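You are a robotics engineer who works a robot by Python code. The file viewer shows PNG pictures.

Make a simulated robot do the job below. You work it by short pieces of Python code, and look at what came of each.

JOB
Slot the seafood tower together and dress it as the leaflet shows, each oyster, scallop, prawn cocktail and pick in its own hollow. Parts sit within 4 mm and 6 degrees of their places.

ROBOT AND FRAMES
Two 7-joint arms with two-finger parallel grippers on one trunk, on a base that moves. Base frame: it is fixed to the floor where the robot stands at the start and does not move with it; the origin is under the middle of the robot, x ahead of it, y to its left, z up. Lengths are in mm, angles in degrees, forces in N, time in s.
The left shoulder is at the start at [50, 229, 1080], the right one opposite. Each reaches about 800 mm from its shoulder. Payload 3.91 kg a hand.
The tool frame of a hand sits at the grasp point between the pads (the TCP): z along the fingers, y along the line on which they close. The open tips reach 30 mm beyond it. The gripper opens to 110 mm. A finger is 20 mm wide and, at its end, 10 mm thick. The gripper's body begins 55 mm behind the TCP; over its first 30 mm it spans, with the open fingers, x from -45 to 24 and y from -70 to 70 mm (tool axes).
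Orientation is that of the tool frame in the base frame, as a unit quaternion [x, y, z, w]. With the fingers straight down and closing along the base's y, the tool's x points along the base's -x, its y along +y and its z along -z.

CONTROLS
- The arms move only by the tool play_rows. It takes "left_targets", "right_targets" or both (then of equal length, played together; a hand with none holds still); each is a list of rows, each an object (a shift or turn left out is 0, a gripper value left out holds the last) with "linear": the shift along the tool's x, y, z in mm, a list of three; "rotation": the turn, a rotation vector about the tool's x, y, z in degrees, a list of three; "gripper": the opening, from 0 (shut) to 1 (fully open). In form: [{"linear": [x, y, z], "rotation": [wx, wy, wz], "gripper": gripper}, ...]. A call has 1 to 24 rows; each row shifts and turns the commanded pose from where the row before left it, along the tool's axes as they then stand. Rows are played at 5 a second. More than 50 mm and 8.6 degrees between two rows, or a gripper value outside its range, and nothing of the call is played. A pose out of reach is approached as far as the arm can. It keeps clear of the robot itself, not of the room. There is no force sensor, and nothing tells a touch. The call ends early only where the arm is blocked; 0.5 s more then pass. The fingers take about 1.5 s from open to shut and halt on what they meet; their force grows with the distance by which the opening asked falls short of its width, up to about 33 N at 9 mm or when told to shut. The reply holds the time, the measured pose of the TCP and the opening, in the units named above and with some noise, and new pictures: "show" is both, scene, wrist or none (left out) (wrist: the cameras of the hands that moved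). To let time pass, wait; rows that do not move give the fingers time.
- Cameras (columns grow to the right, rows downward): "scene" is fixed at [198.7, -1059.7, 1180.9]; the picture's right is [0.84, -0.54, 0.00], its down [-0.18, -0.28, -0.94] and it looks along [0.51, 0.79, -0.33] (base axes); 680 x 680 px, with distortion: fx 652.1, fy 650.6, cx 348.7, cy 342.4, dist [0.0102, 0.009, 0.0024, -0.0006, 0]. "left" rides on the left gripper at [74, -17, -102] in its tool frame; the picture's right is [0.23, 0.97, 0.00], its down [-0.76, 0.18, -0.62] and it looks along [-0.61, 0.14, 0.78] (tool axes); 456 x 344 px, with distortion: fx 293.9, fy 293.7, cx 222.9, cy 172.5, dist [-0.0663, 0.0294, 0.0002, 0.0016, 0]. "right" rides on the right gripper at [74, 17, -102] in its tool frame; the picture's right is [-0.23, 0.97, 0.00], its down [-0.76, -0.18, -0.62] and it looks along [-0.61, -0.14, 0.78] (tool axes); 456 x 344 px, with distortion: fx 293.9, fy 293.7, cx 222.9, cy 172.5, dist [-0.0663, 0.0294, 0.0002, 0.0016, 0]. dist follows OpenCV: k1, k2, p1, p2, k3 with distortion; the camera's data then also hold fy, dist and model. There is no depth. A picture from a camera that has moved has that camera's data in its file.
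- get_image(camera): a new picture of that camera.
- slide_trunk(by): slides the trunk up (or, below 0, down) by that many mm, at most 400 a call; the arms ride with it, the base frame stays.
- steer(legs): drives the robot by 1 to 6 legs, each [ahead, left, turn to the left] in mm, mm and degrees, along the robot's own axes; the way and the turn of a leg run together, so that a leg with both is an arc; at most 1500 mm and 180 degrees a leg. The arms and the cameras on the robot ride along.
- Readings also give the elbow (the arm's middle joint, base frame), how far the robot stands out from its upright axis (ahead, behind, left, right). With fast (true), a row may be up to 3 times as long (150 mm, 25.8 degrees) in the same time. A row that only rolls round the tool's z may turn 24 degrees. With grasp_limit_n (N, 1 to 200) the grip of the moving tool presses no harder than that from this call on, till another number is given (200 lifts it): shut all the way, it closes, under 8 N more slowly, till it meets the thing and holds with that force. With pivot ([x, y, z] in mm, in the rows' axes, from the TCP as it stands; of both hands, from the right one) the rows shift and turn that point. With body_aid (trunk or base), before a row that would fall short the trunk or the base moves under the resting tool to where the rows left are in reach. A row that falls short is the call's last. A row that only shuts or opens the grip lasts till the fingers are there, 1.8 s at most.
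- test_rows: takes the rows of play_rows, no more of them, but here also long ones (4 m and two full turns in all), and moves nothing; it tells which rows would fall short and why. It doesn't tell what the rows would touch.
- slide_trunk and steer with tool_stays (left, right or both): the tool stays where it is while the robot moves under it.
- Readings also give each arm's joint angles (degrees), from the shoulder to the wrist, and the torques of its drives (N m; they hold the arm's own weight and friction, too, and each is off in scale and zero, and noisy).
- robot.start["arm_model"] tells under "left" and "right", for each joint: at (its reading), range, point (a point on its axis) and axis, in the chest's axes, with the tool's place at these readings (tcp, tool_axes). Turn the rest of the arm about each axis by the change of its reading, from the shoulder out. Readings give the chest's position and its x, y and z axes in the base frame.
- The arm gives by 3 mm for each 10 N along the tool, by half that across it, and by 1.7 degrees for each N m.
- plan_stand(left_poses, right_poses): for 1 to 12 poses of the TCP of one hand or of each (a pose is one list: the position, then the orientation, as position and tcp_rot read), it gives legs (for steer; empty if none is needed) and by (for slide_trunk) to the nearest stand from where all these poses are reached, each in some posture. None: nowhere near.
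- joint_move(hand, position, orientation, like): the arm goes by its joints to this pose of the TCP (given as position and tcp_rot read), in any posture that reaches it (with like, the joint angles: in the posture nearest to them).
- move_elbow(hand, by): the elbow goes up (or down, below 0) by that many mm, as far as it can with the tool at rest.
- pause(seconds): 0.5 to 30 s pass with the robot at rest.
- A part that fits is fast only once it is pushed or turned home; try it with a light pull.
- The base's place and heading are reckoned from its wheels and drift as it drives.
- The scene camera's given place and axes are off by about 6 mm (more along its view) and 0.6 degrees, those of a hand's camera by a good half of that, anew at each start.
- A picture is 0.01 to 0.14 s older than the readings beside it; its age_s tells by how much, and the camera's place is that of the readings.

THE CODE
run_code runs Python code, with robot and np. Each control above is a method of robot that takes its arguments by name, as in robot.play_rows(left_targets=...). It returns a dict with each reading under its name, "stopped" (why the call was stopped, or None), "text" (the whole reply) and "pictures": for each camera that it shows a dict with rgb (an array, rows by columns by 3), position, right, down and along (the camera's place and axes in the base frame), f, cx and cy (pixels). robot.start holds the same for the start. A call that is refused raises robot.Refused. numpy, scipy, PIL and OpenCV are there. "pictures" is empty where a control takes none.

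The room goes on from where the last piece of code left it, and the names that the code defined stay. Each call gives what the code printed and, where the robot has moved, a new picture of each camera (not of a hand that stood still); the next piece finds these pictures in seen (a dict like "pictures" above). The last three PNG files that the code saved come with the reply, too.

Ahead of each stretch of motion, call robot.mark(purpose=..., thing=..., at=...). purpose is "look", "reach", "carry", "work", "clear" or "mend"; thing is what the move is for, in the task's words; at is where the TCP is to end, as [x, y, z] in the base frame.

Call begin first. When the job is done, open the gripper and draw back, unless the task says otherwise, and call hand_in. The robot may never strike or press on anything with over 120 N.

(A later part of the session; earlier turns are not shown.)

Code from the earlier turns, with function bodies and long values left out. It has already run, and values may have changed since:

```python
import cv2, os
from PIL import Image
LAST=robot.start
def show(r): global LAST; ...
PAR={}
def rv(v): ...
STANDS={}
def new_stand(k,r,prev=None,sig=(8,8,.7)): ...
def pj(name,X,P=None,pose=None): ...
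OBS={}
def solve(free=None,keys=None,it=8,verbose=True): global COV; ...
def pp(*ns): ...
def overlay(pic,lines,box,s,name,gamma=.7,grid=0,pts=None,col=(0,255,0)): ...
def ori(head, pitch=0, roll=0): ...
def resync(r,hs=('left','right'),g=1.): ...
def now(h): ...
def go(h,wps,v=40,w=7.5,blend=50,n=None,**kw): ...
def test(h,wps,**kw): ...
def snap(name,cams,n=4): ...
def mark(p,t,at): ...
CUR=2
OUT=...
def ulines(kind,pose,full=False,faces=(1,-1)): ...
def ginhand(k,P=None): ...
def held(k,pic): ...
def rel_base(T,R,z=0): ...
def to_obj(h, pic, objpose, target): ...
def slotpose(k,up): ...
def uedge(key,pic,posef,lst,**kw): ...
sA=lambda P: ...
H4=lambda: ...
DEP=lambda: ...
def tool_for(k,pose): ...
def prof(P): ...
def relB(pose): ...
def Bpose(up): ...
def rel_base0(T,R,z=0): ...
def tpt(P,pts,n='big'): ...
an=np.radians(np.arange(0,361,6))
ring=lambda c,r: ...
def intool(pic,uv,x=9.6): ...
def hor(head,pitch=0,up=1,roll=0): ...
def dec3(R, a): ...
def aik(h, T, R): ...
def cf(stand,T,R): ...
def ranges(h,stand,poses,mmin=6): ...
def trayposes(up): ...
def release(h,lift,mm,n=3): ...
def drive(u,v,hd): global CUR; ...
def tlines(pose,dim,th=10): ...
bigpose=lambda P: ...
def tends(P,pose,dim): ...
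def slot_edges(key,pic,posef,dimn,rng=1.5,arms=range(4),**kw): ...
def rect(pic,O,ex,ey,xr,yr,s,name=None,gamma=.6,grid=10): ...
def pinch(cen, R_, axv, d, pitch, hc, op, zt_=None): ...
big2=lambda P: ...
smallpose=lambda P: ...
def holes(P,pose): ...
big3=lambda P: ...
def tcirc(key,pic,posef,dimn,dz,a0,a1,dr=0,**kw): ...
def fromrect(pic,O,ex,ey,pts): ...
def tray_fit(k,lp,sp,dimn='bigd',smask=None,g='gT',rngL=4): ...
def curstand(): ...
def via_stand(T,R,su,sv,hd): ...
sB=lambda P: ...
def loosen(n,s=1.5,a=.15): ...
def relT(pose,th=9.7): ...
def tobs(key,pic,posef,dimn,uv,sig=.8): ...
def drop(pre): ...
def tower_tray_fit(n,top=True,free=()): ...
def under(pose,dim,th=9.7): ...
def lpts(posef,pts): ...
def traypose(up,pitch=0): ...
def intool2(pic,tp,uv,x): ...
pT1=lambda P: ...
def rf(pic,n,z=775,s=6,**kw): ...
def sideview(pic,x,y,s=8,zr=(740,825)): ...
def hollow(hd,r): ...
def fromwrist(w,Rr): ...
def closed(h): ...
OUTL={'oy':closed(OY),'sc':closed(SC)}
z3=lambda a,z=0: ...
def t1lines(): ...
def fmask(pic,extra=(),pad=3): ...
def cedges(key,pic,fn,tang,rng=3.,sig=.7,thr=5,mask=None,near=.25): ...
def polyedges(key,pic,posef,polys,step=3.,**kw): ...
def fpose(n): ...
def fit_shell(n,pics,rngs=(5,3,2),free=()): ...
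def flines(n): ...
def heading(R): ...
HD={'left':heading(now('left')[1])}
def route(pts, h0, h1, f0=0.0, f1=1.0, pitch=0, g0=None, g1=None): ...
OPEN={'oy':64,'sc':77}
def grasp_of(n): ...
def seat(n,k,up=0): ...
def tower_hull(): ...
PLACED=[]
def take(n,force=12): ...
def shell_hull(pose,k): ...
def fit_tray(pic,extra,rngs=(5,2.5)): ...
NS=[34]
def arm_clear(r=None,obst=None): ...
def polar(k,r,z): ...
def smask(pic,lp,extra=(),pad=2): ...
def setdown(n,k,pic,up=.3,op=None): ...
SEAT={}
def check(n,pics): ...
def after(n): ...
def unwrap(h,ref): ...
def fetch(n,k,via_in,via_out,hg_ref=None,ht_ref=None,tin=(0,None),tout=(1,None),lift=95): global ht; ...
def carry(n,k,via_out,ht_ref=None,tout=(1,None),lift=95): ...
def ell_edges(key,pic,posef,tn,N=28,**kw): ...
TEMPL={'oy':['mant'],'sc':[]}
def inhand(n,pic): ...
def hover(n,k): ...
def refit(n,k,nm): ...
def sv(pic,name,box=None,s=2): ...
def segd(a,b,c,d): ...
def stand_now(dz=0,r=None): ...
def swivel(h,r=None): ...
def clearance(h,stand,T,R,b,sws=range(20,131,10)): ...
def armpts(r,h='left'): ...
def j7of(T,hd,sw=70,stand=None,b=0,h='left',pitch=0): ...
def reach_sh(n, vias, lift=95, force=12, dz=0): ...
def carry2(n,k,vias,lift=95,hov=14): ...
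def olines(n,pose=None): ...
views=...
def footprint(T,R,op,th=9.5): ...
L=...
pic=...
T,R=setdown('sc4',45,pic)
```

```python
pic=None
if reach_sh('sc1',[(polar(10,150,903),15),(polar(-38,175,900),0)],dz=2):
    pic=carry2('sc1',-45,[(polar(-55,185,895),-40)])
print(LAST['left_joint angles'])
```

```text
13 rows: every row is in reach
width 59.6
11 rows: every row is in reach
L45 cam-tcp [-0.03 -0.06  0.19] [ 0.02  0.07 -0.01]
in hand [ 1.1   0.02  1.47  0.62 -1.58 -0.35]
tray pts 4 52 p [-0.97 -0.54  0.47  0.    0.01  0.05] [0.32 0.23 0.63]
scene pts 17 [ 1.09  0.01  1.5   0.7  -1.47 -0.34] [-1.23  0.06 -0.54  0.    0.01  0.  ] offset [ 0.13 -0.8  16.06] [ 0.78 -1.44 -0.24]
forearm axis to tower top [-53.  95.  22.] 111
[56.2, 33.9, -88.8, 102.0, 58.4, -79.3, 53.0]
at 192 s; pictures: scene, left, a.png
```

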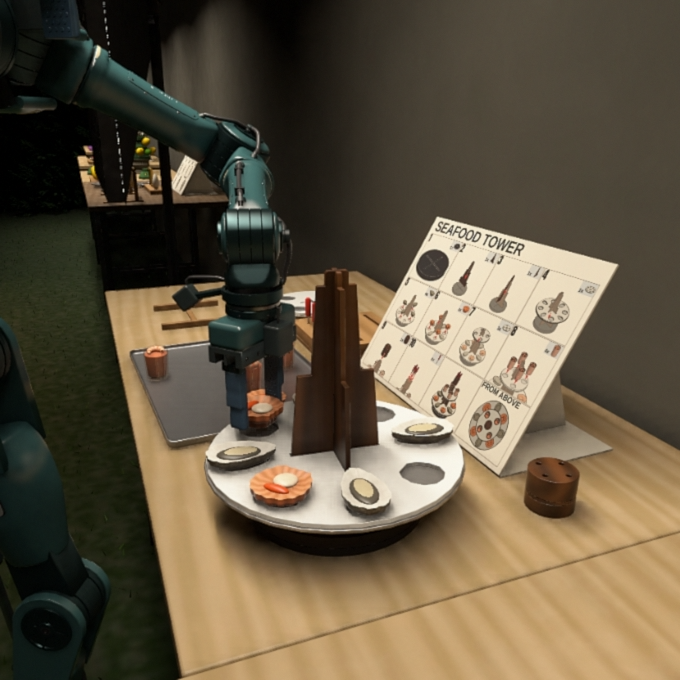

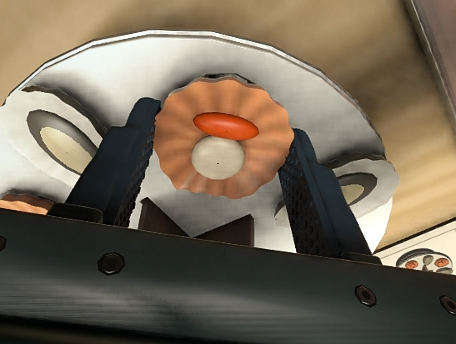

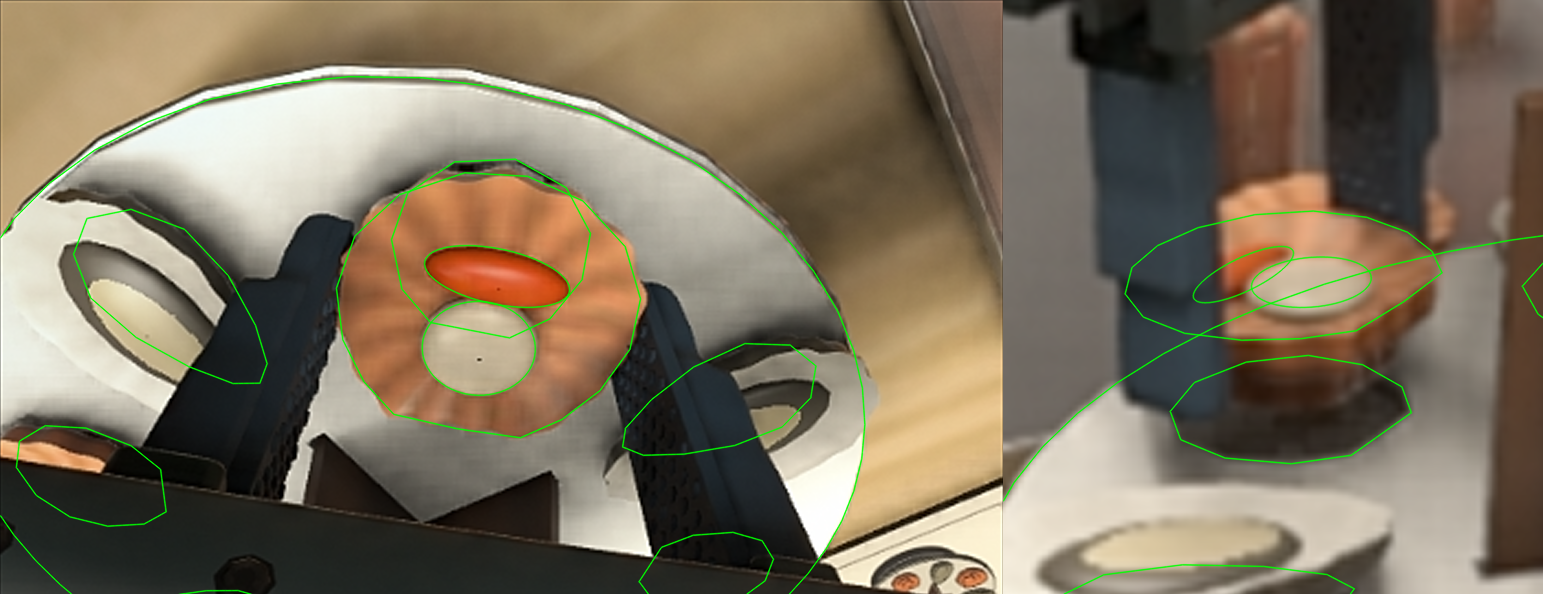

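```python
T,R=setdown('sc1',-45,pic,up=.7); go('left',[(T+[0,0,50],R)],v=25,quiet=True); after('sc1')
```

```text
tcp moved -14.800000000000068 wanted -15.356944189751857
L46 cam-tcp [-2.99  0.17 -0.61] [-0.02 -0.04  0.09]
tray pts 14 63 p [ 0.72 -0.99 -0.14  0.02  0.16  0.12] [0.34 0.27 0.41]
sc1 seat error [ 0.74 -1.22  0.72  1.58 -0.85 -1.21] +- [0.12 0.12 0.18 0.46 0.42 1.02]
at 195 s; pictures: scene, left, c.png
```

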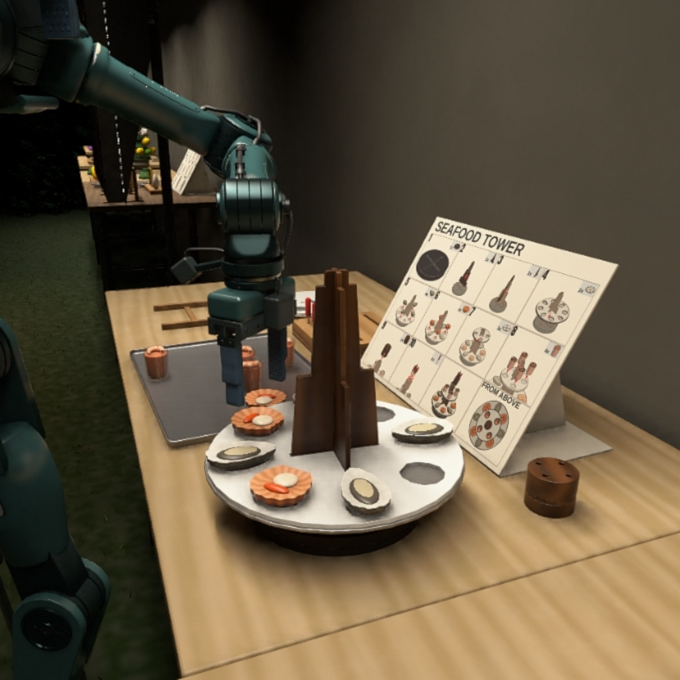

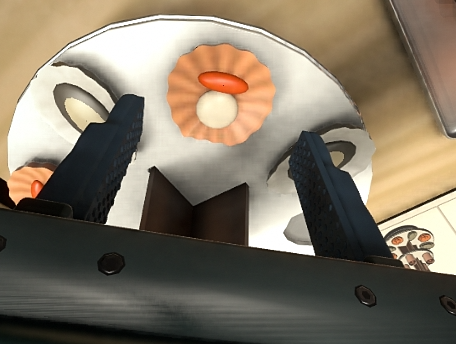

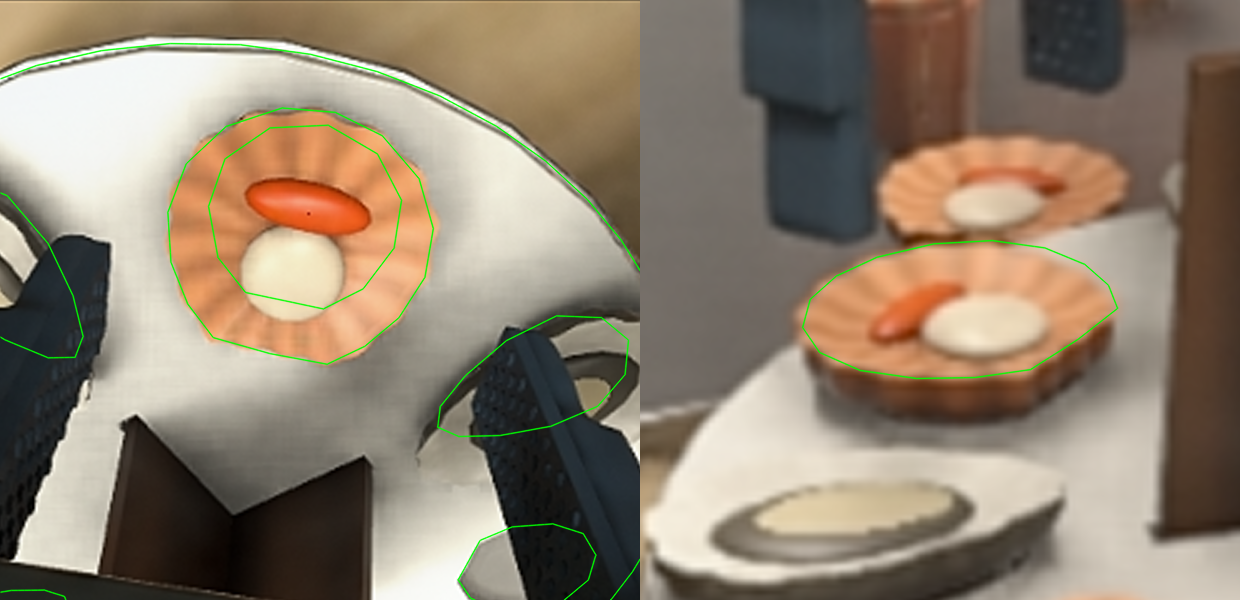

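```python
pic=None
if reach_sh('sc3',[([590,-300,900],-35)],dz=2.5):
    pic=carry2('sc3',-135,[([690,-340,897],-80)])
print(LAST['left_joint angles'],swivel('left'))
```

```text
11 rows: every row is in reach
width 59.8
24 rows: every row is in reach
L47 cam-tcp [ 1.54  0.24 -0.66] [ 0.   -0.08  0.19]
in hand [-1.96 -0.15  1.37  0.7  -1.12 -0.68]
tray pts 0 51 p [-0.21 -1.2  -0.13  0.02  0.    0.02] [0.24 0.37 0.68]
scene pts 19 [-1.98 -0.12  1.43  0.28 -0.6  -0.79] [ 0.06 -0.82 -1.22  0.02 -0.01  0.  ] offset [-2.85  0.67 12.64] [ 0.42 -0.61 -0.56]
forearm axis to tower top [98. 54. 22.] 114
[64.2, 29.9, -88.1, 70.0, 72.2, -72.2, -65.6] (np.float64(7.507607846774199), 0, np.float64(90.0))
at 206 s; pictures: scene, left, a.png
```

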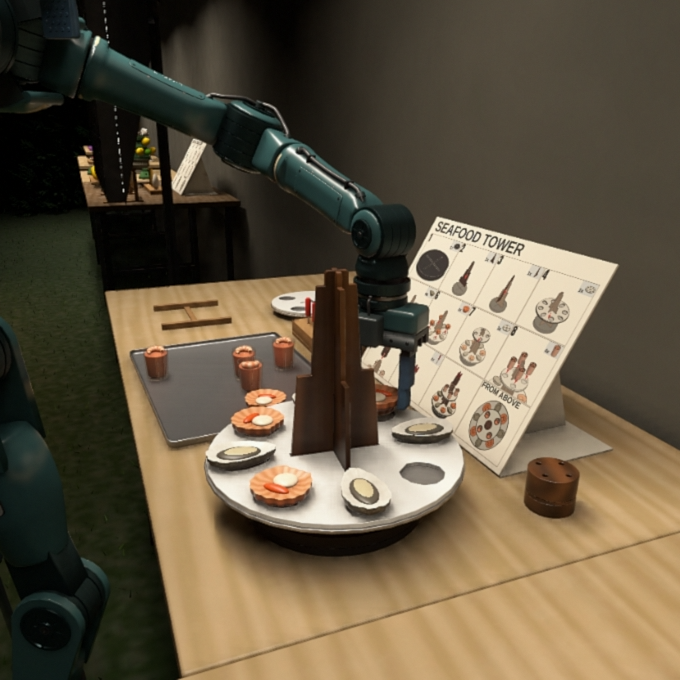

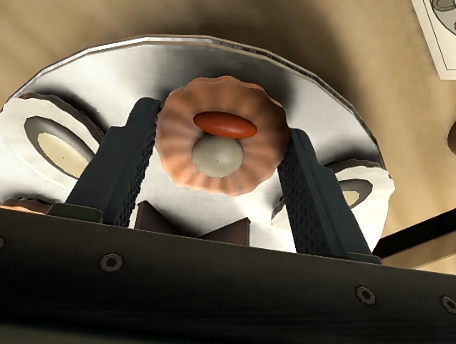

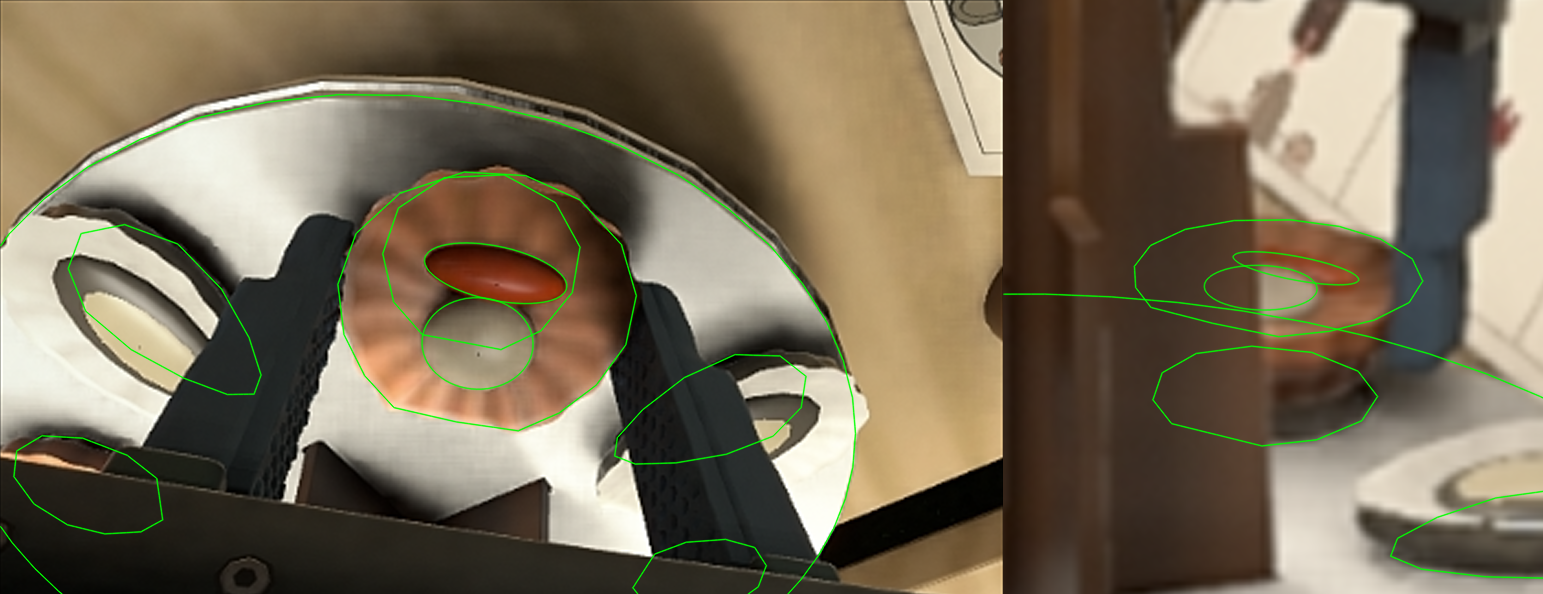

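```python
def placed_lines():
    L=[]
    for n,k in SEAT.items():
        Ts,Rs=seat(n,k);e=PAR.get('e_'+n,np.zeros(6));L+=olines(n,(Ts+Rs@e[:3],Rs@rv(e[3:])))
    return L
try:
    UL=ulines(*sA(PAR))+ulines(*sB(PAR))
except Exception as e: print(e)
```

```text
unhashable type: 'numpy.ndarray'
at 206 s; pictures: none, as the robot has not moved
```

```python
print(list(OUT))
kA,kB=list(OUT)[:2]
def towlines(): return ulines(kA,sA(PAR))+ulines(kB,sB(PAR))
ims=[overlay(p,towlines()+placed_lines()+t1lines()[-1:],(0,20,456,260),3,None,.8) for p in('L47','L45')]
Image.fromarray(np.vstack(ims)).save('a.png')
```

```text
['A', 'B']
at 206 s; pictures: a.png
```

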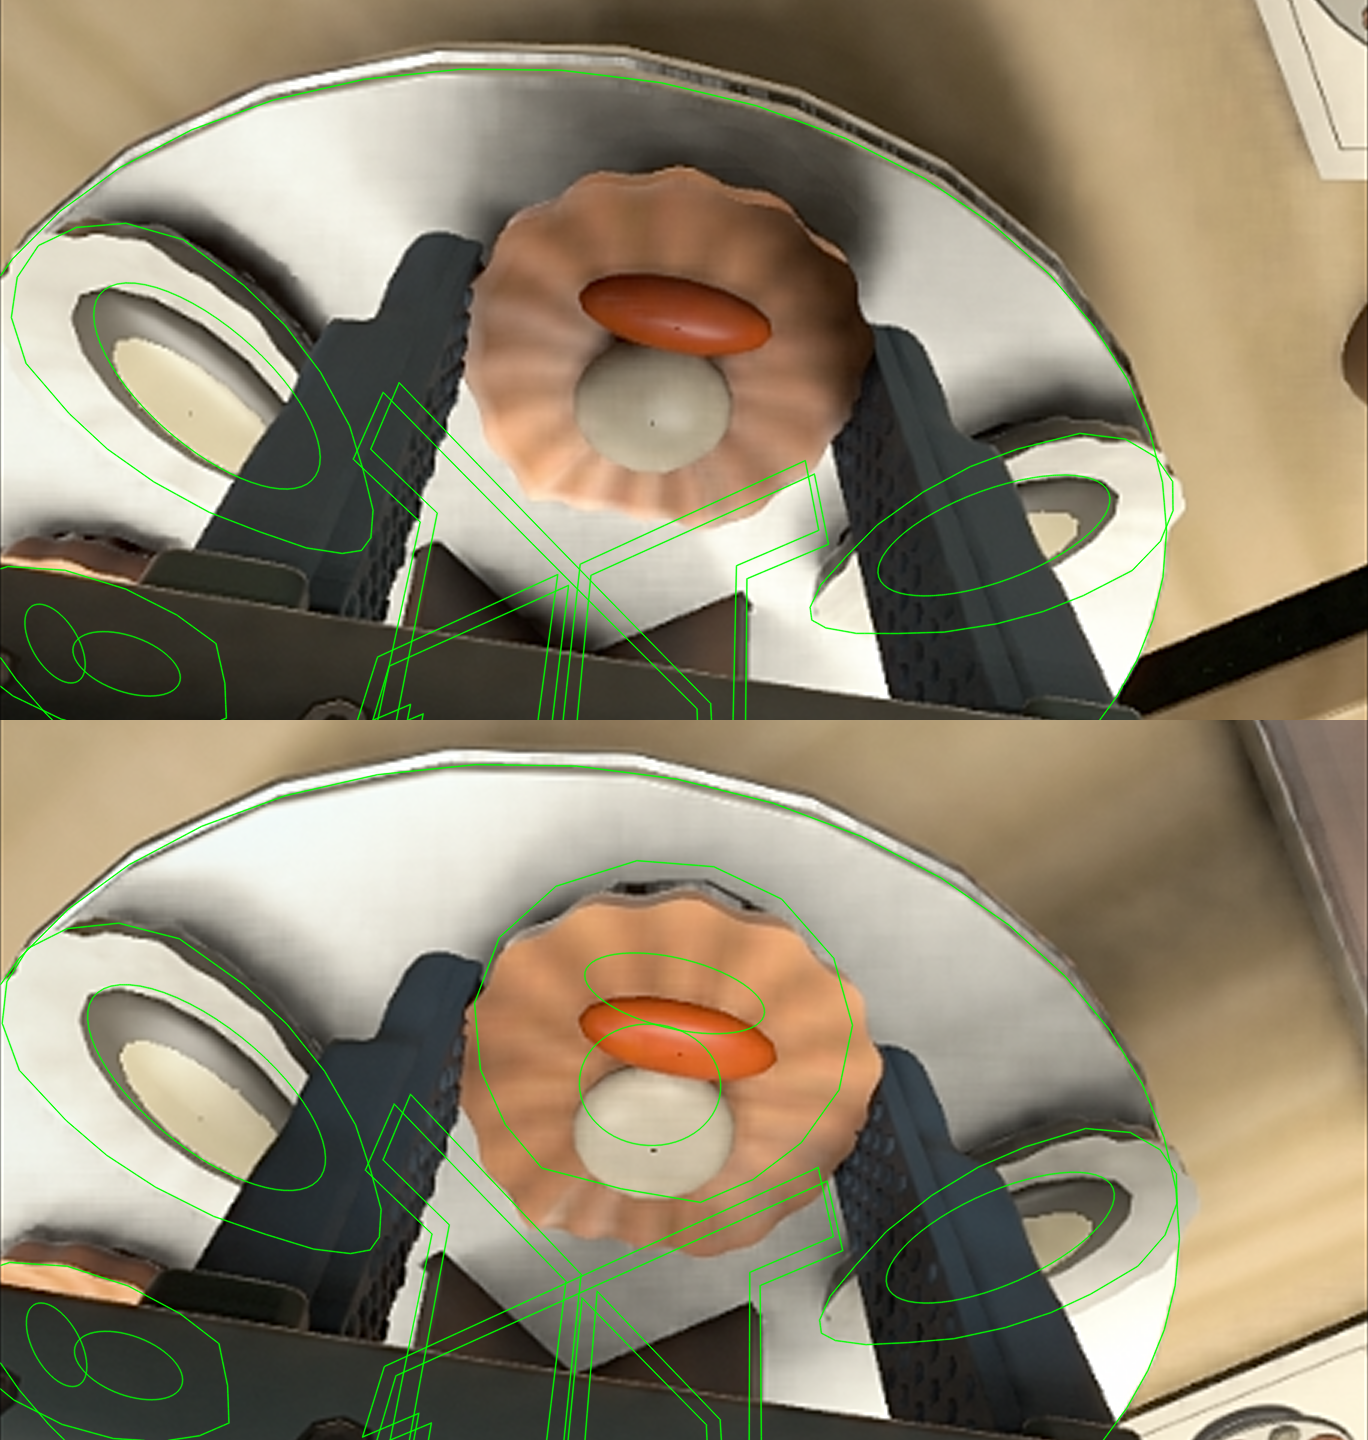

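```python
def epose(n):
    Ts,Rs=seat(n,SEAT[n])
    def pf(P): e=P['e_'+n];return Ts+Rs@e[:3],Rs@rv(e[3:])
    return pf
SINCE={'oy2':36,'oy4':38,'oy3':40,'oy1':42,'sc4':44,'sc1':46}
HELDIN={35:'oy2',37:'oy4',39:'oy3',41:'oy1',43:'sc4',45:'sc1',47:'sc3'}
print(SEAT,[(k,np.round(v,1)) for k,v in PAR.items() if k.startswith('e_')])
ims=[]
for n in ['oy2','oy4','oy3','oy1']:
    row=[]
    for i in range(SINCE[n],48):
        nm='L%d'%i;T_,R_=seat(n,SEAT[n]);X=z3(OUTL['oy'])@R_.T+T_;m=fmask(nm,pad=1)
        if np.mean([m(*q) for q in pj(nm,X)])>.2 and len(row)<5:
            o=rect(nm,T_,R_[:,0],R_[:,1],(-48,48),(-35,35),3,None,1,0)
            cv2.polylines(o,[np.round(np.c_[OUTL['oy'][:,0]+48,35-OUTL['oy'][:,1]]*3*16).astype(np.int32)],False,(0,255,0),1,cv2.LINE_AA,4)
            c_,a,b,z=PAR['mant'];cv2.polylines(o,[np.round(np.c_[c_+a*np.cos(an)+48,35-b*np.sin(an)]*3*16).astype(np.int32)],False,(0,255,0),1,cv2.LINE_AA,4)
            cv2.putText(o,n+nm,(3,14),0,.5,(255,255,0),1);row.append(o)
    while len(row)<5: row.append(row[0]*0)
    ims.append(np.hstack(row))
Image.fromarray(np.vstack(ims)).save('a.png')
L=[]
for n,k in SEAT.items(): L+=olines(n,seat(n,k))
overlay('S46',L,(195,390,475,540),5,'b.png',.8);
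```

```text
{'oy2': -180, 'oy4': -90, 'oy3': 0, 'oy1': 90, 'sc4': 45, 'sc1': -45} [('e_oy2', array([ 0. ,  1.2, -1.7, -0.8,  0.6, -0.4])), ('e_oy4', array([ 0.5,  0.5, -2.3, -1.5, -2.8,  0.2])), ('e_oy3', array([-0.4,  0.7, -1.1, -1.6,  0.2,  0.8])), ('e_oy1', array([ 0.2,  1. , -0.9,  0.8, -0.4, -0.7])), ('e_sc4', array([ 0.3,  0.6,  0.1,  0.6, -1.6, -0.7])), ('e_sc1', array([ 0.7, -1.2,  0.7,  1.6, -0.8, -1.2]))]
at 206 s; pictures: a.png, b.png
```

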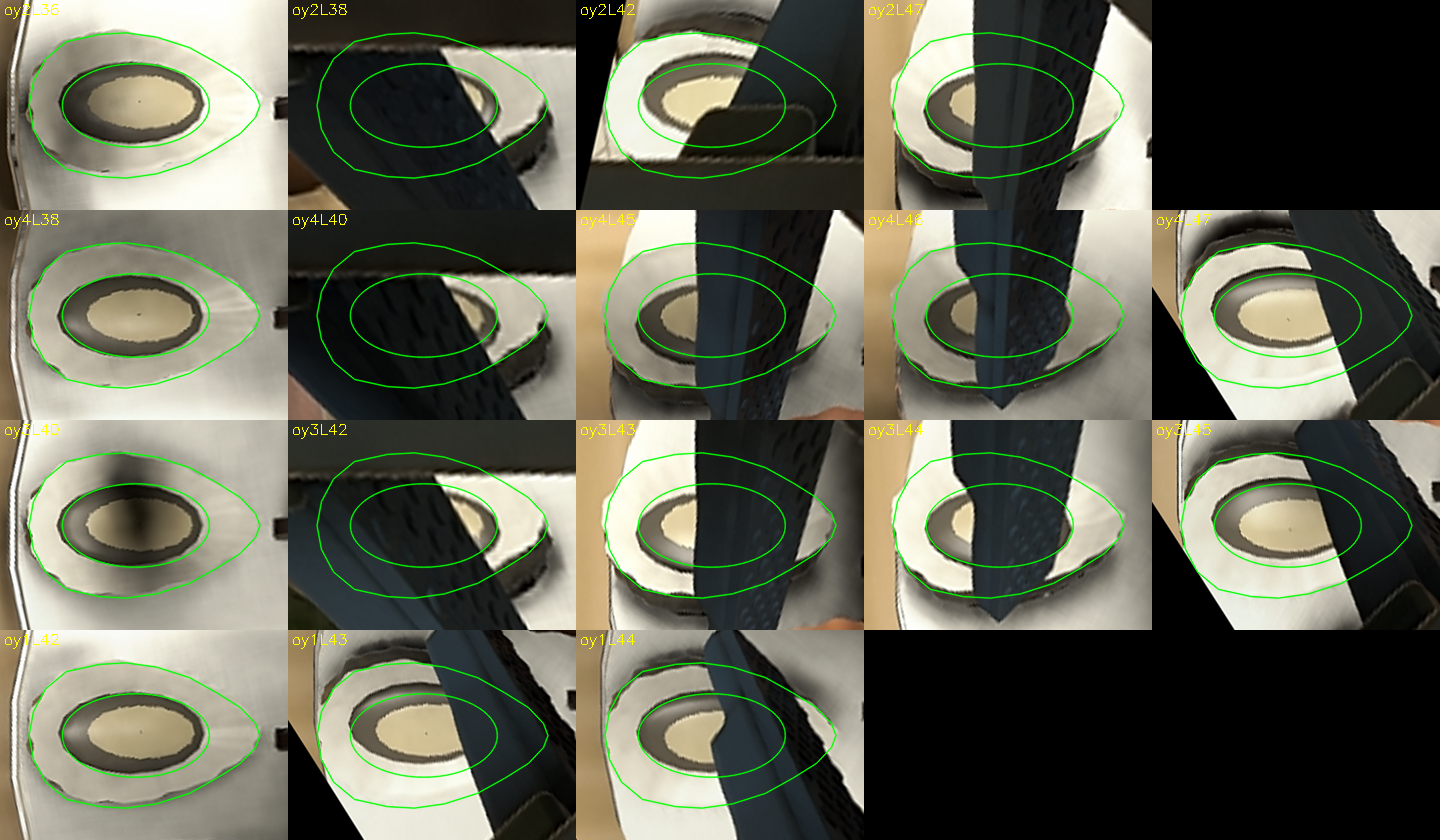

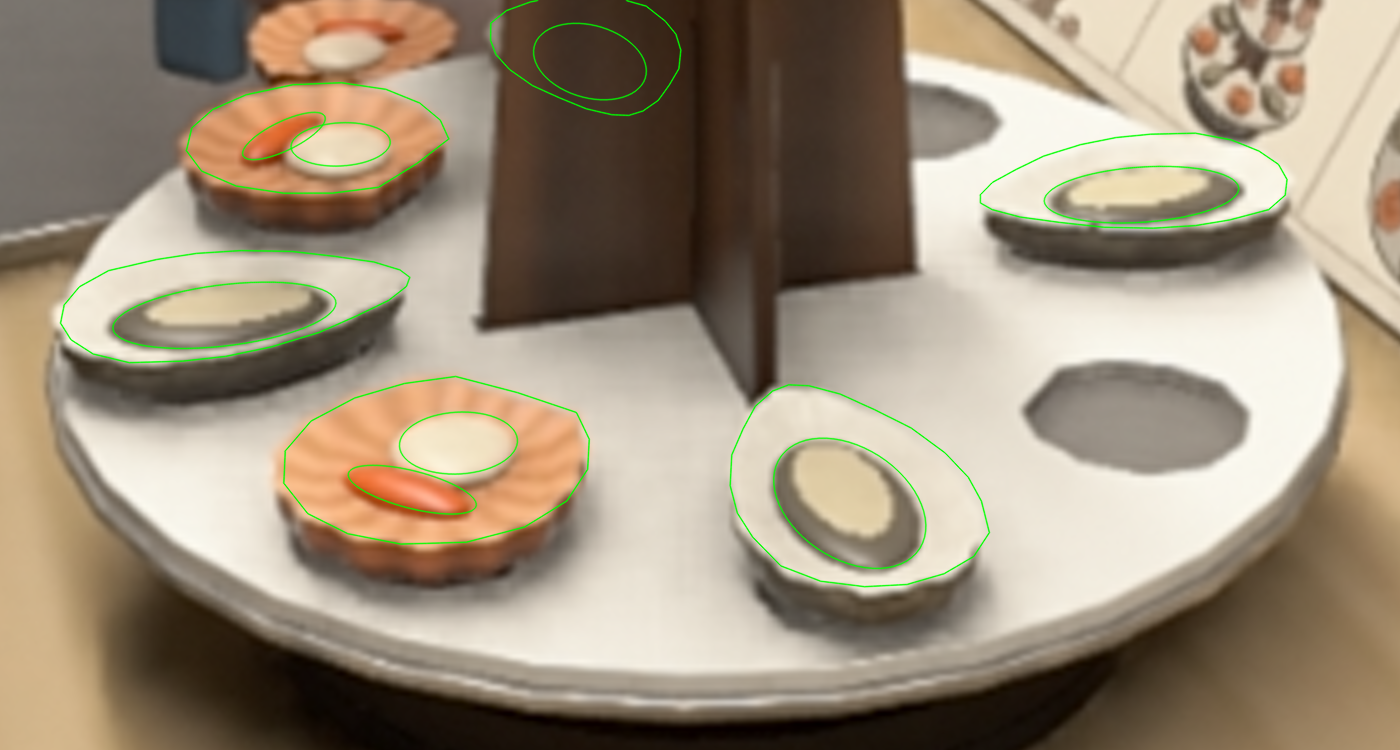

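```python
T,R=setdown('sc3',-135,pic,up=.5); go('left',[(T+[0,0,50],R)],v=25,quiet=True); after('sc3')
```

```text
tcp moved -10.0 wanted -12.142681234238694
L48 cam-tcp [ 0.86 -1.12  0.46] [ 0.02 -0.1  -0.18]
tray pts 14 64 p [ 0.02 -1.1  -0.21  0.12  0.    0.09] [0.28 0.35 0.43]
sc3 seat error [ 0.63 -0.09  0.5   0.14 -0.06 -1.21] +- [0.15 0.12 0.28 0.76 0.5  1.1 ]
at 209 s; pictures: scene, left, c.png
```

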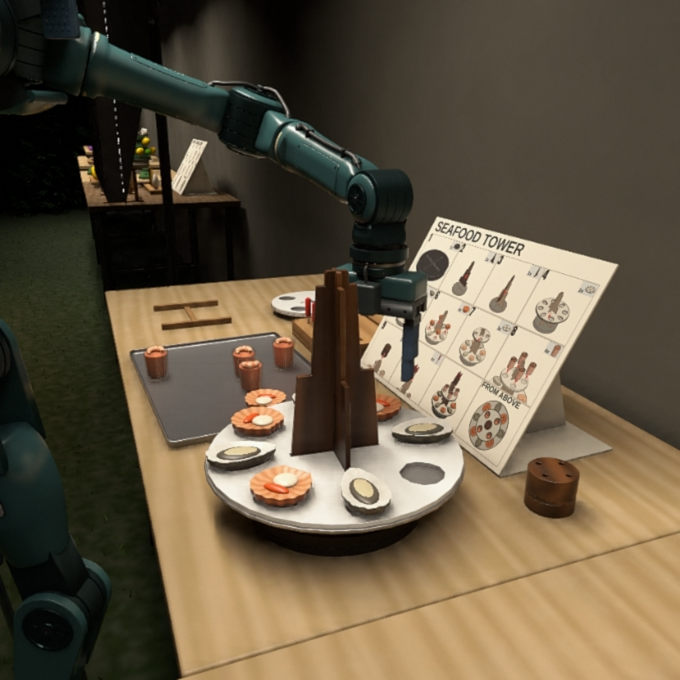

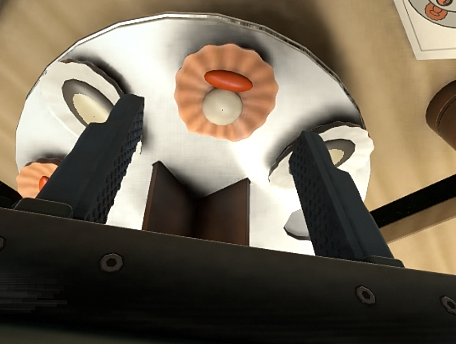

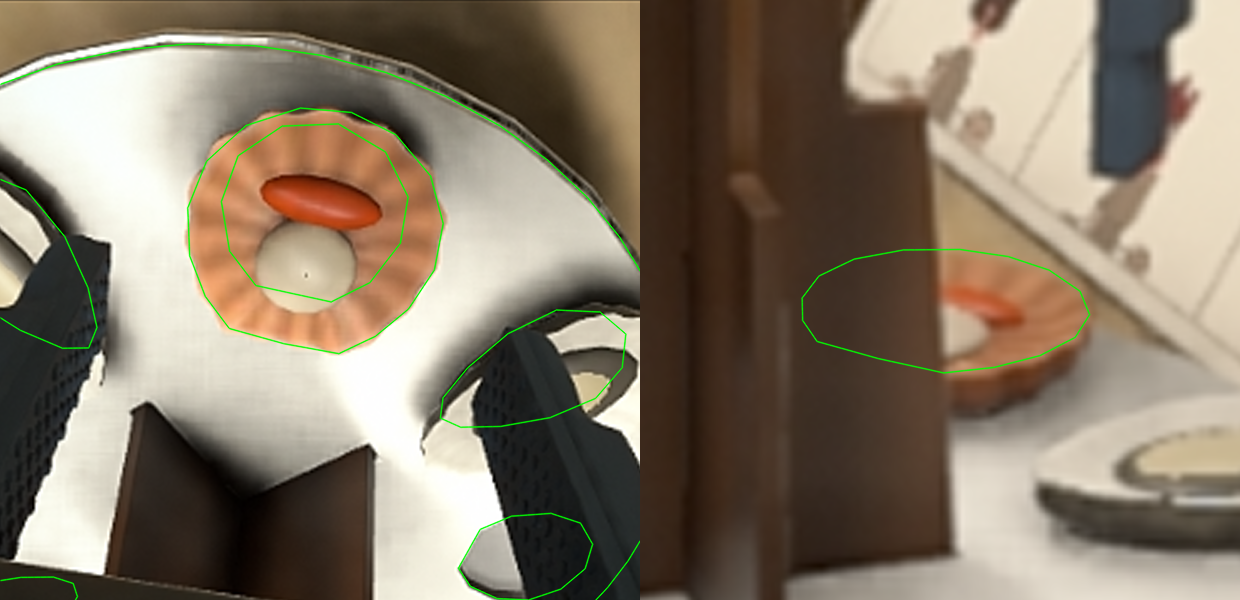

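```python
ok=reach_sh('sc2',[([640,-320,900],-142)],dz=1.5)
if ok:
    Tg,Rg=now('left');mark('carry','scallop',seat('sc',135)[0]+[0,0,16])
    go('left',[(Tg+[0,0,70],ori(HD['left'])),(np.array([665,-320,902.]),ori(-142))],v=[30,38],blend=35,quiet=True);HD['left']=-142
    snap('49',['left','scene'],3);NS[0]=49
    print(LAST['left_joint angles'],swivel('left'));sv('L49','a.png')
```

```text
9 rows: every row is in reach
width 59.7
L49 cam-tcp [ 1.69  0.89 -0.71] [-0.09  0.05  0.09]
[64.4, 53.7, -89.1, 96.9, 72.0, -72.7, -52.5] (np.float64(7.501335348713937), 0, np.float64(90.0))
at 216 s; pictures: scene, left, a.png
```

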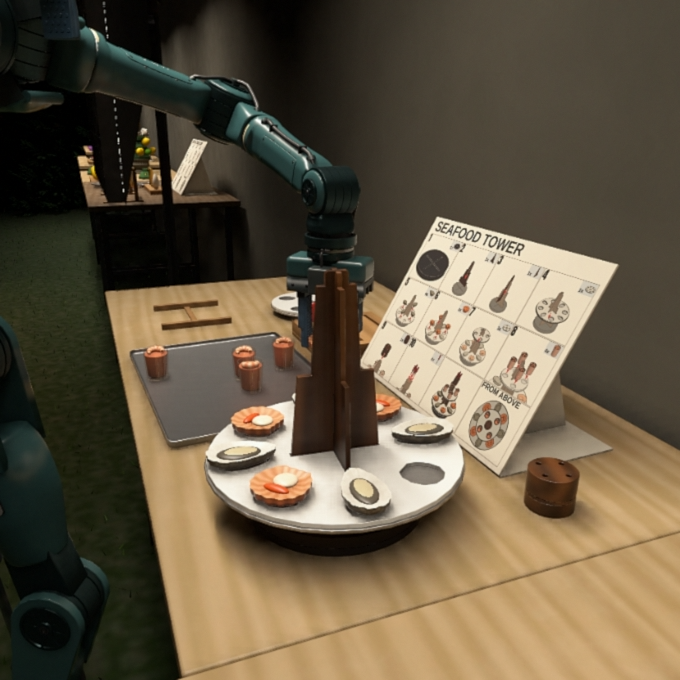

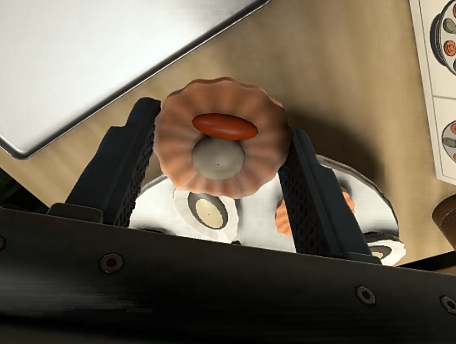

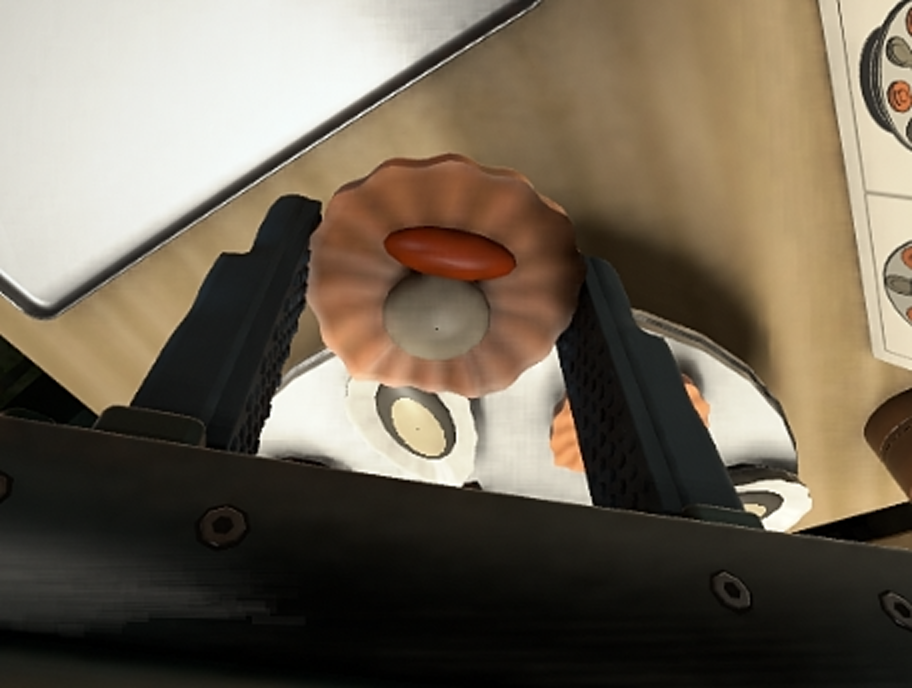

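```python
r=robot.steer(legs=[[0,0,-25]],tool_stays='left');show(r);resync(r)
k=max(STANDS)+1;new_stand(k,r,CUR,sig=(4,4,.6));CUR=k
snap('50',['left','scene','right'],3);NS[0]=50;print(swivel('left'),now('left')[0],heading(now('left')[1]))
Image.fromarray(np.vstack([overlay(p,t1lines()[-1:]+[l for n,k in SEAT.items() for l in olines(n,seat(n,k))],(0,0,456,280),2.4,None,.9) for p in('L49','L50')])).save('a.png')
```

```text
stopped stopped in leg 1: the robot was blocked (the scanner: something stands in the base's way); the commanded pose is now the measured one
time 220.1
left_position [660.4, -319.3, 900.6]
left_tcp_rot [0.945, 0.328, 0.0, 0.0]
left_gripper_width 59.7
left_joint angles [58.2, 75.2, -88.4, 108.5, 71.9, -65.3, -47.5]
left_joint torques [7.9, 4.82, 4.79, 0.84, 0.15, 0.35, -0.13]
left_elbow [660.7, -46.6, 1224.2]
right_position [160.6, -637.8, 1259.9]
right_tcp_rot [0.477, 0.879, 0.0, 0.0]
right_gripper_width 109.9
right_joint angles [100.5, 52.7, -66.8, 116.9, -68.5, 114.5, -109.7]
right_joint torques [11.75, -2.72, 6.09, -0.57, -0.02, 0.01, -0.05]
right_elbow [-107.9, -678.7, 1317.7]
trunk travel left (down, up) [-494.0, 9.0]
robot x, y, heading [152.9, -224.0, -57.2]
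stands out [419.0, 295.0, 585.0, 532.0]
chest position [149.1, -219.8, 1273.7]
stopped in leg 1 the robot was blocked (the scanner: something stands in the base's way); the commanded pose is now the measured one
L50 cam-tcp [ 0.96 -0.02 -2.2 ] [-0.11  0.07 -0.04]
R50 cam-tcp [ 0.14 -0.05  1.9 ] [-0.08  0.03  0.08]
(np.float64(7.4993876472127425), 0, np.float64(100.0)) [ 665.07 -314.33  900.6 ] -141.26040247076372
at 220 s; pictures: scene, right, left, a.png
```

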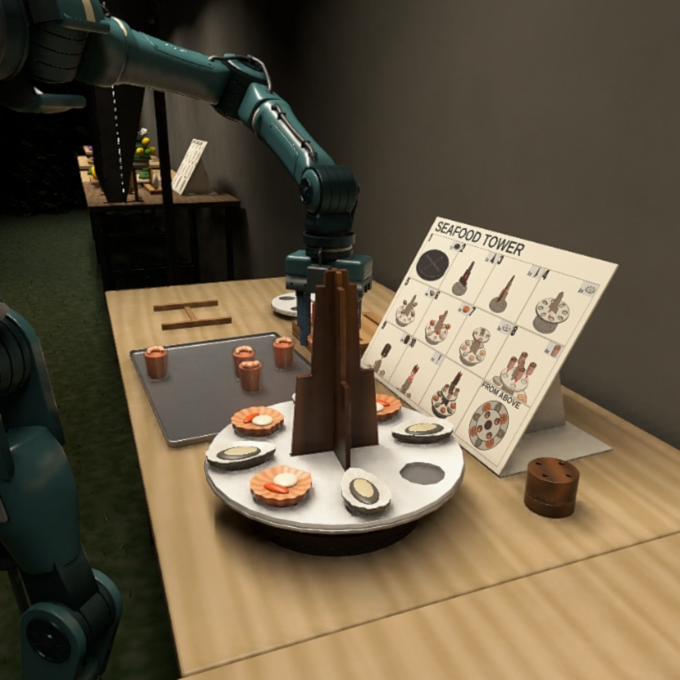

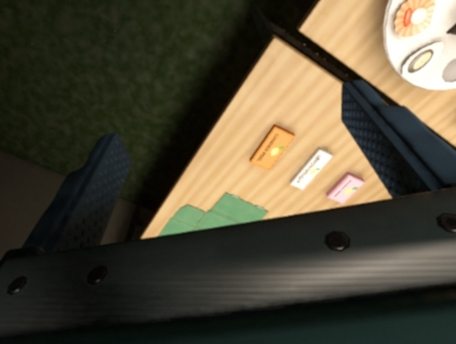

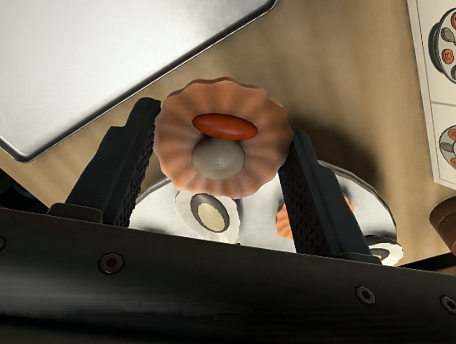

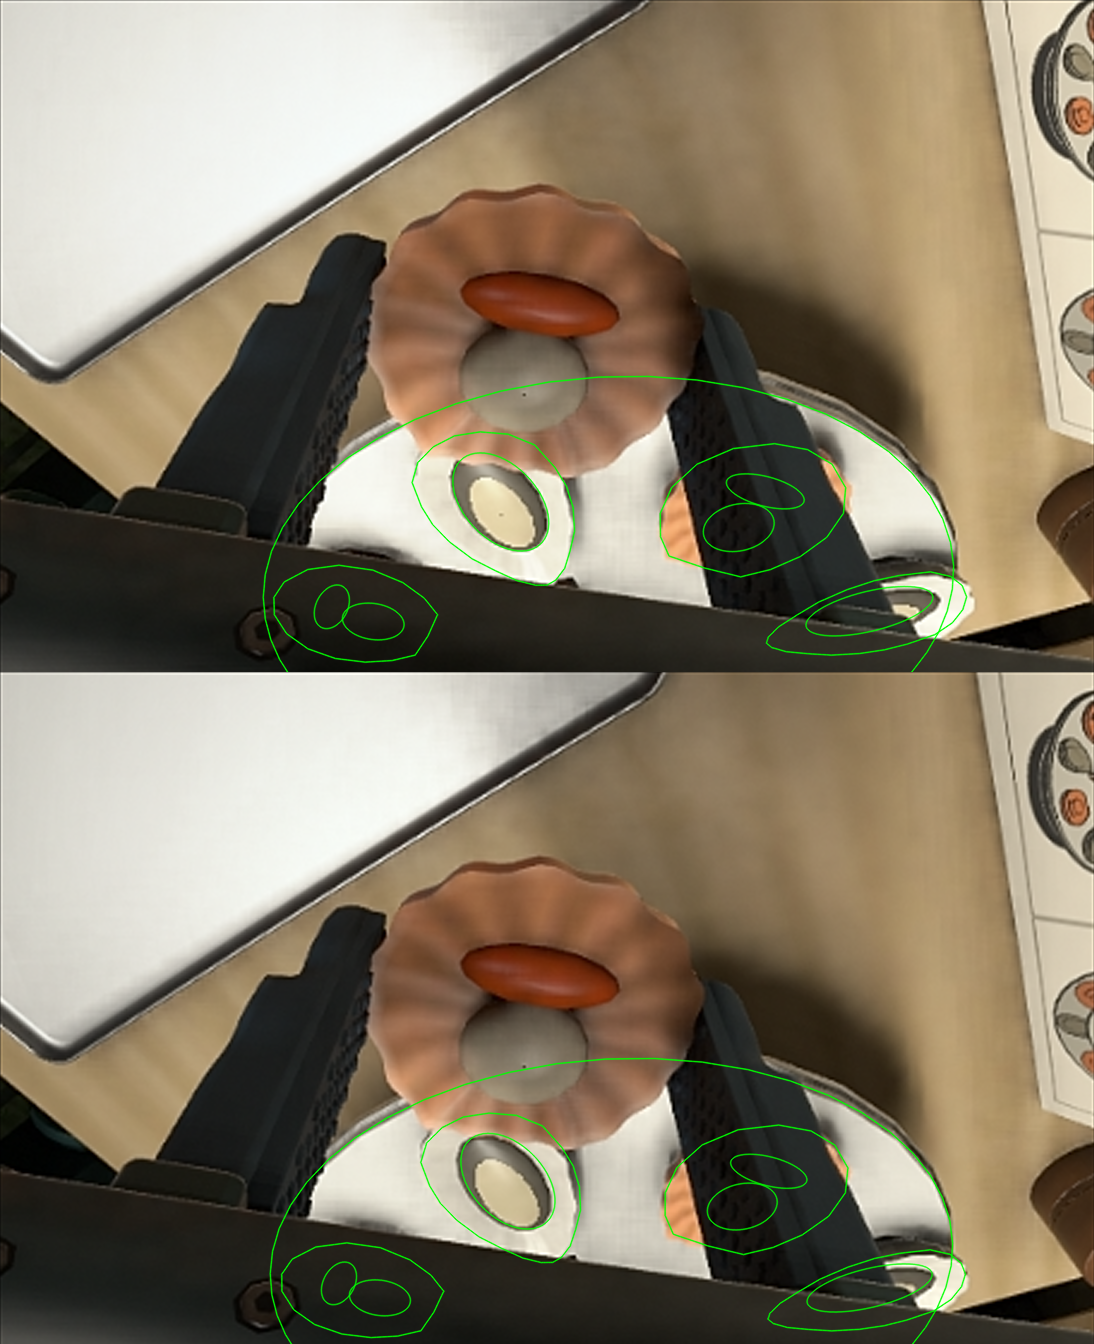

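```python
def seatf(n): 
    s=seat(n,SEAT[n]);return lambda P:s
def reg_obs(pic,extra=(),rg=4,rim=True,shells=None):
    ks=[];m0=fmask(pic,extra=[tower_hull()]+list(extra),pad=3) if pic[0]!='S' else None
    for n in (shells or SEAT):
        for t in TEMPL[n[:2]]:
            k='r'+t+n+pic;ell_edges(k,pic,seatf(n),t,rng=rg,mask=m0,sig=1.2);ks.append(k)
    if rim:
        m=fmask(pic,extra=[tower_hull()]+PLACED+list(extra),pad=4)
        polyedges('fr'+pic,pic,pT1,[ring([0,0,0],147.2)],step=6,rng=rg,mask=m,sig=2,thr=6);ks.append('fr'+pic)
    return [k for k in ks if k in OBS]
inhand('sc2','L50');hh=shell_hull(held('sc2','L50')(PAR),'sc')
print(PAR['st6'])
for rg in(5,3):
    ks=reg_obs('L50',[hh],rg)+reg_obs('R50',[],rg,rim=False);solve(free=['st6','p_L50','p_R50'],keys=ks,verbose=False);pp('st6','p_L50','p_R50')
SL=[l for n,k in SEAT.items() for l in olines(n,seat(n,k))]
Image.fromarray(np.hstack([overlay('L50',t1lines()[-1:]+SL,(100,120,456,280),3,None,.9),overlay('R50',t1lines()[-1:]+SL,(376,0,456,96),5,None,.9)])).save('a.png')
clearance('left',stand_now(),seat('sc',135)[0]+[0,0,16],ori(118.6),0,range(70,121,10))
vias=[(polar(-140,150,902),-165),(polar(-180,135,902),-200),(polar(-208,122,899),-226)]
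for p,h in vias: print(np.round(p),j7of(p,h,90))
```

```text
in hand [ 0.19 -0.18  1.45  0.65 -1.82  0.57]
[3.9  0.89 0.46]
st6 [5.17 0.73 0.44] +- [0.99 1.52 0.18]
p_L50 [-0.1   0.03 -0.57  0.07  0.02 -0.05] +- [0.55 0.55 0.44 0.09 0.1  0.09]
p_R50 [ 0.13 -0.04  0.13 -0.01 -0.06  0.02] +- [0.55 0.55 0.58 0.09 0.07 0.09]
st6 [5.35 0.94 0.42] +- [0.99 1.53 0.18]
p_L50 [-0.15  0.04 -0.63  0.07  0.02 -0.04] +- [0.55 0.55 0.45 0.09 0.1  0.09]
p_R50 [ 0.18 -0.04  0.11 -0.   -0.05  0.  ] +- [0.55 0.55 0.58 0.09 0.07 0.09]
 sw 70 m 14 [  59   16  -72   44   63  -75 -158] elbow [ 584. -302. 1120.] fore 53
 sw 80 m 15 [  63   17  -82   44   71  -71 -156] elbow [ 593. -307. 1137.] fore 59
 sw 90 m 16 [  67   17  -92   44   80  -68 -155] elbow [ 598. -313. 1155.] fore 64
 sw 100 m 17 [  70   16 -103   44   89  -64 -155] elbow [ 600. -321. 1173.] fore 69
 sw 110 m 16 [  74   15 -113   44   99  -60 -155] elbow [ 599. -330. 1191.] fore 73
 sw 120 m 15 [  77   13 -123   44  109  -56 -156] elbow [ 596. -341. 1207.] fore 76
[ 702. -434.  902.] [ 62  50 -82  76  76 -73 -82]
[ 694. -533.  902.] [  69   32  -88   55   81  -73 -120]
[ 652. -580.  899.] [  71   23  -90   49   82  -72 -142]
at 220 s; pictures: a.png
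```

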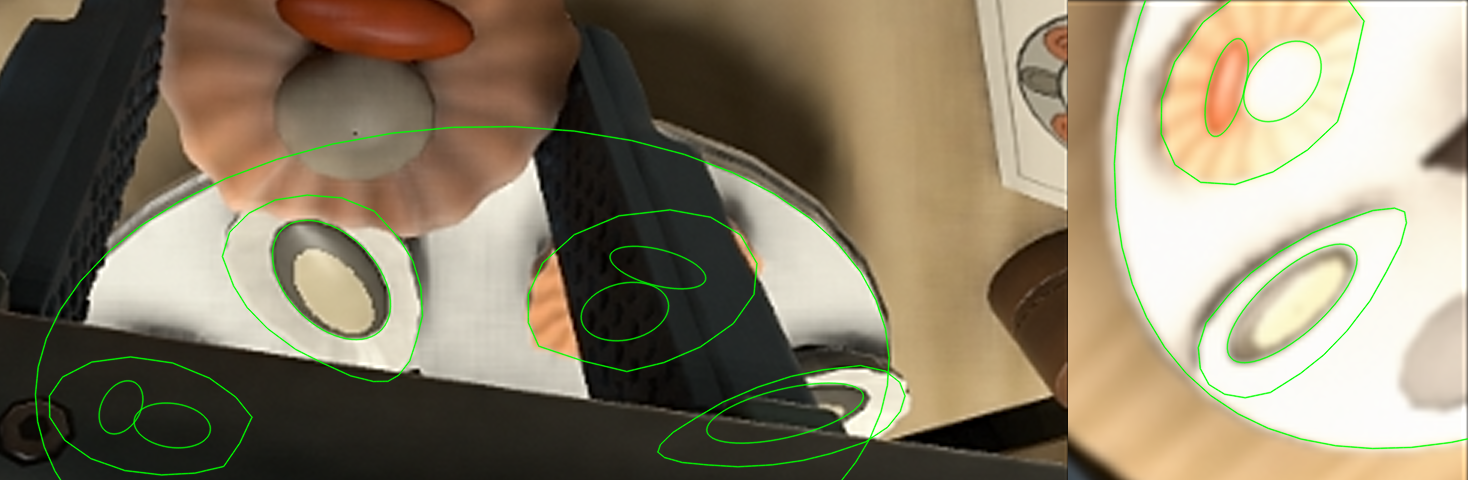

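```python
n,k='sc2',135
Tt,Rt=tool_for(n,seat(n,k,16));ht=unwrap(heading(Rt),-240)
wps=[(p,ori(h)) for p,h in vias]+[(Tt+[0,0,24],ori(ht)),(Tt,ori(ht))]
if 'every' in test('left',wps):
    mark('carry','scallop',Tt-[0,0,16]);go('left',wps,v=[40,40,40,35,14],blend=35,quiet=True);HD['left']=ht
    pic=hover(n,k);refit(n,k,pic[1:]);arm_clear();print(LAST['left_joint angles'],swivel('left'))
```

```text
16 rows: every row is in reach
L51 cam-tcp [-1.   -2.32 -2.01] [ 0.    0.04 -0.02]
in hand [ 0.12  0.13  1.56  0.31 -1.83  1.46]
tray pts 6 50 p [-0.82 -1.27  0.41 -0.02  0.05 -0.01] [0.32 0.22 0.6 ]
scene pts 26 [-0.09  0.09  1.86  0.07 -1.54  1.53] [-1.03 -1.68 -0.42  0.01  0.01  0.  ] offset [ 0.32  0.61 15.85] [-0.06 -1.18  0.93]
forearm axis to tower top [ 48. -17.  50.] 72
[66.9, 22.2, -90.5, 54.8, 77.2, -70.2, -150.6] (np.float64(7.508135845002187), 0, np.float64(90.0))
at 224 s; pictures: scene, left, a.png
```

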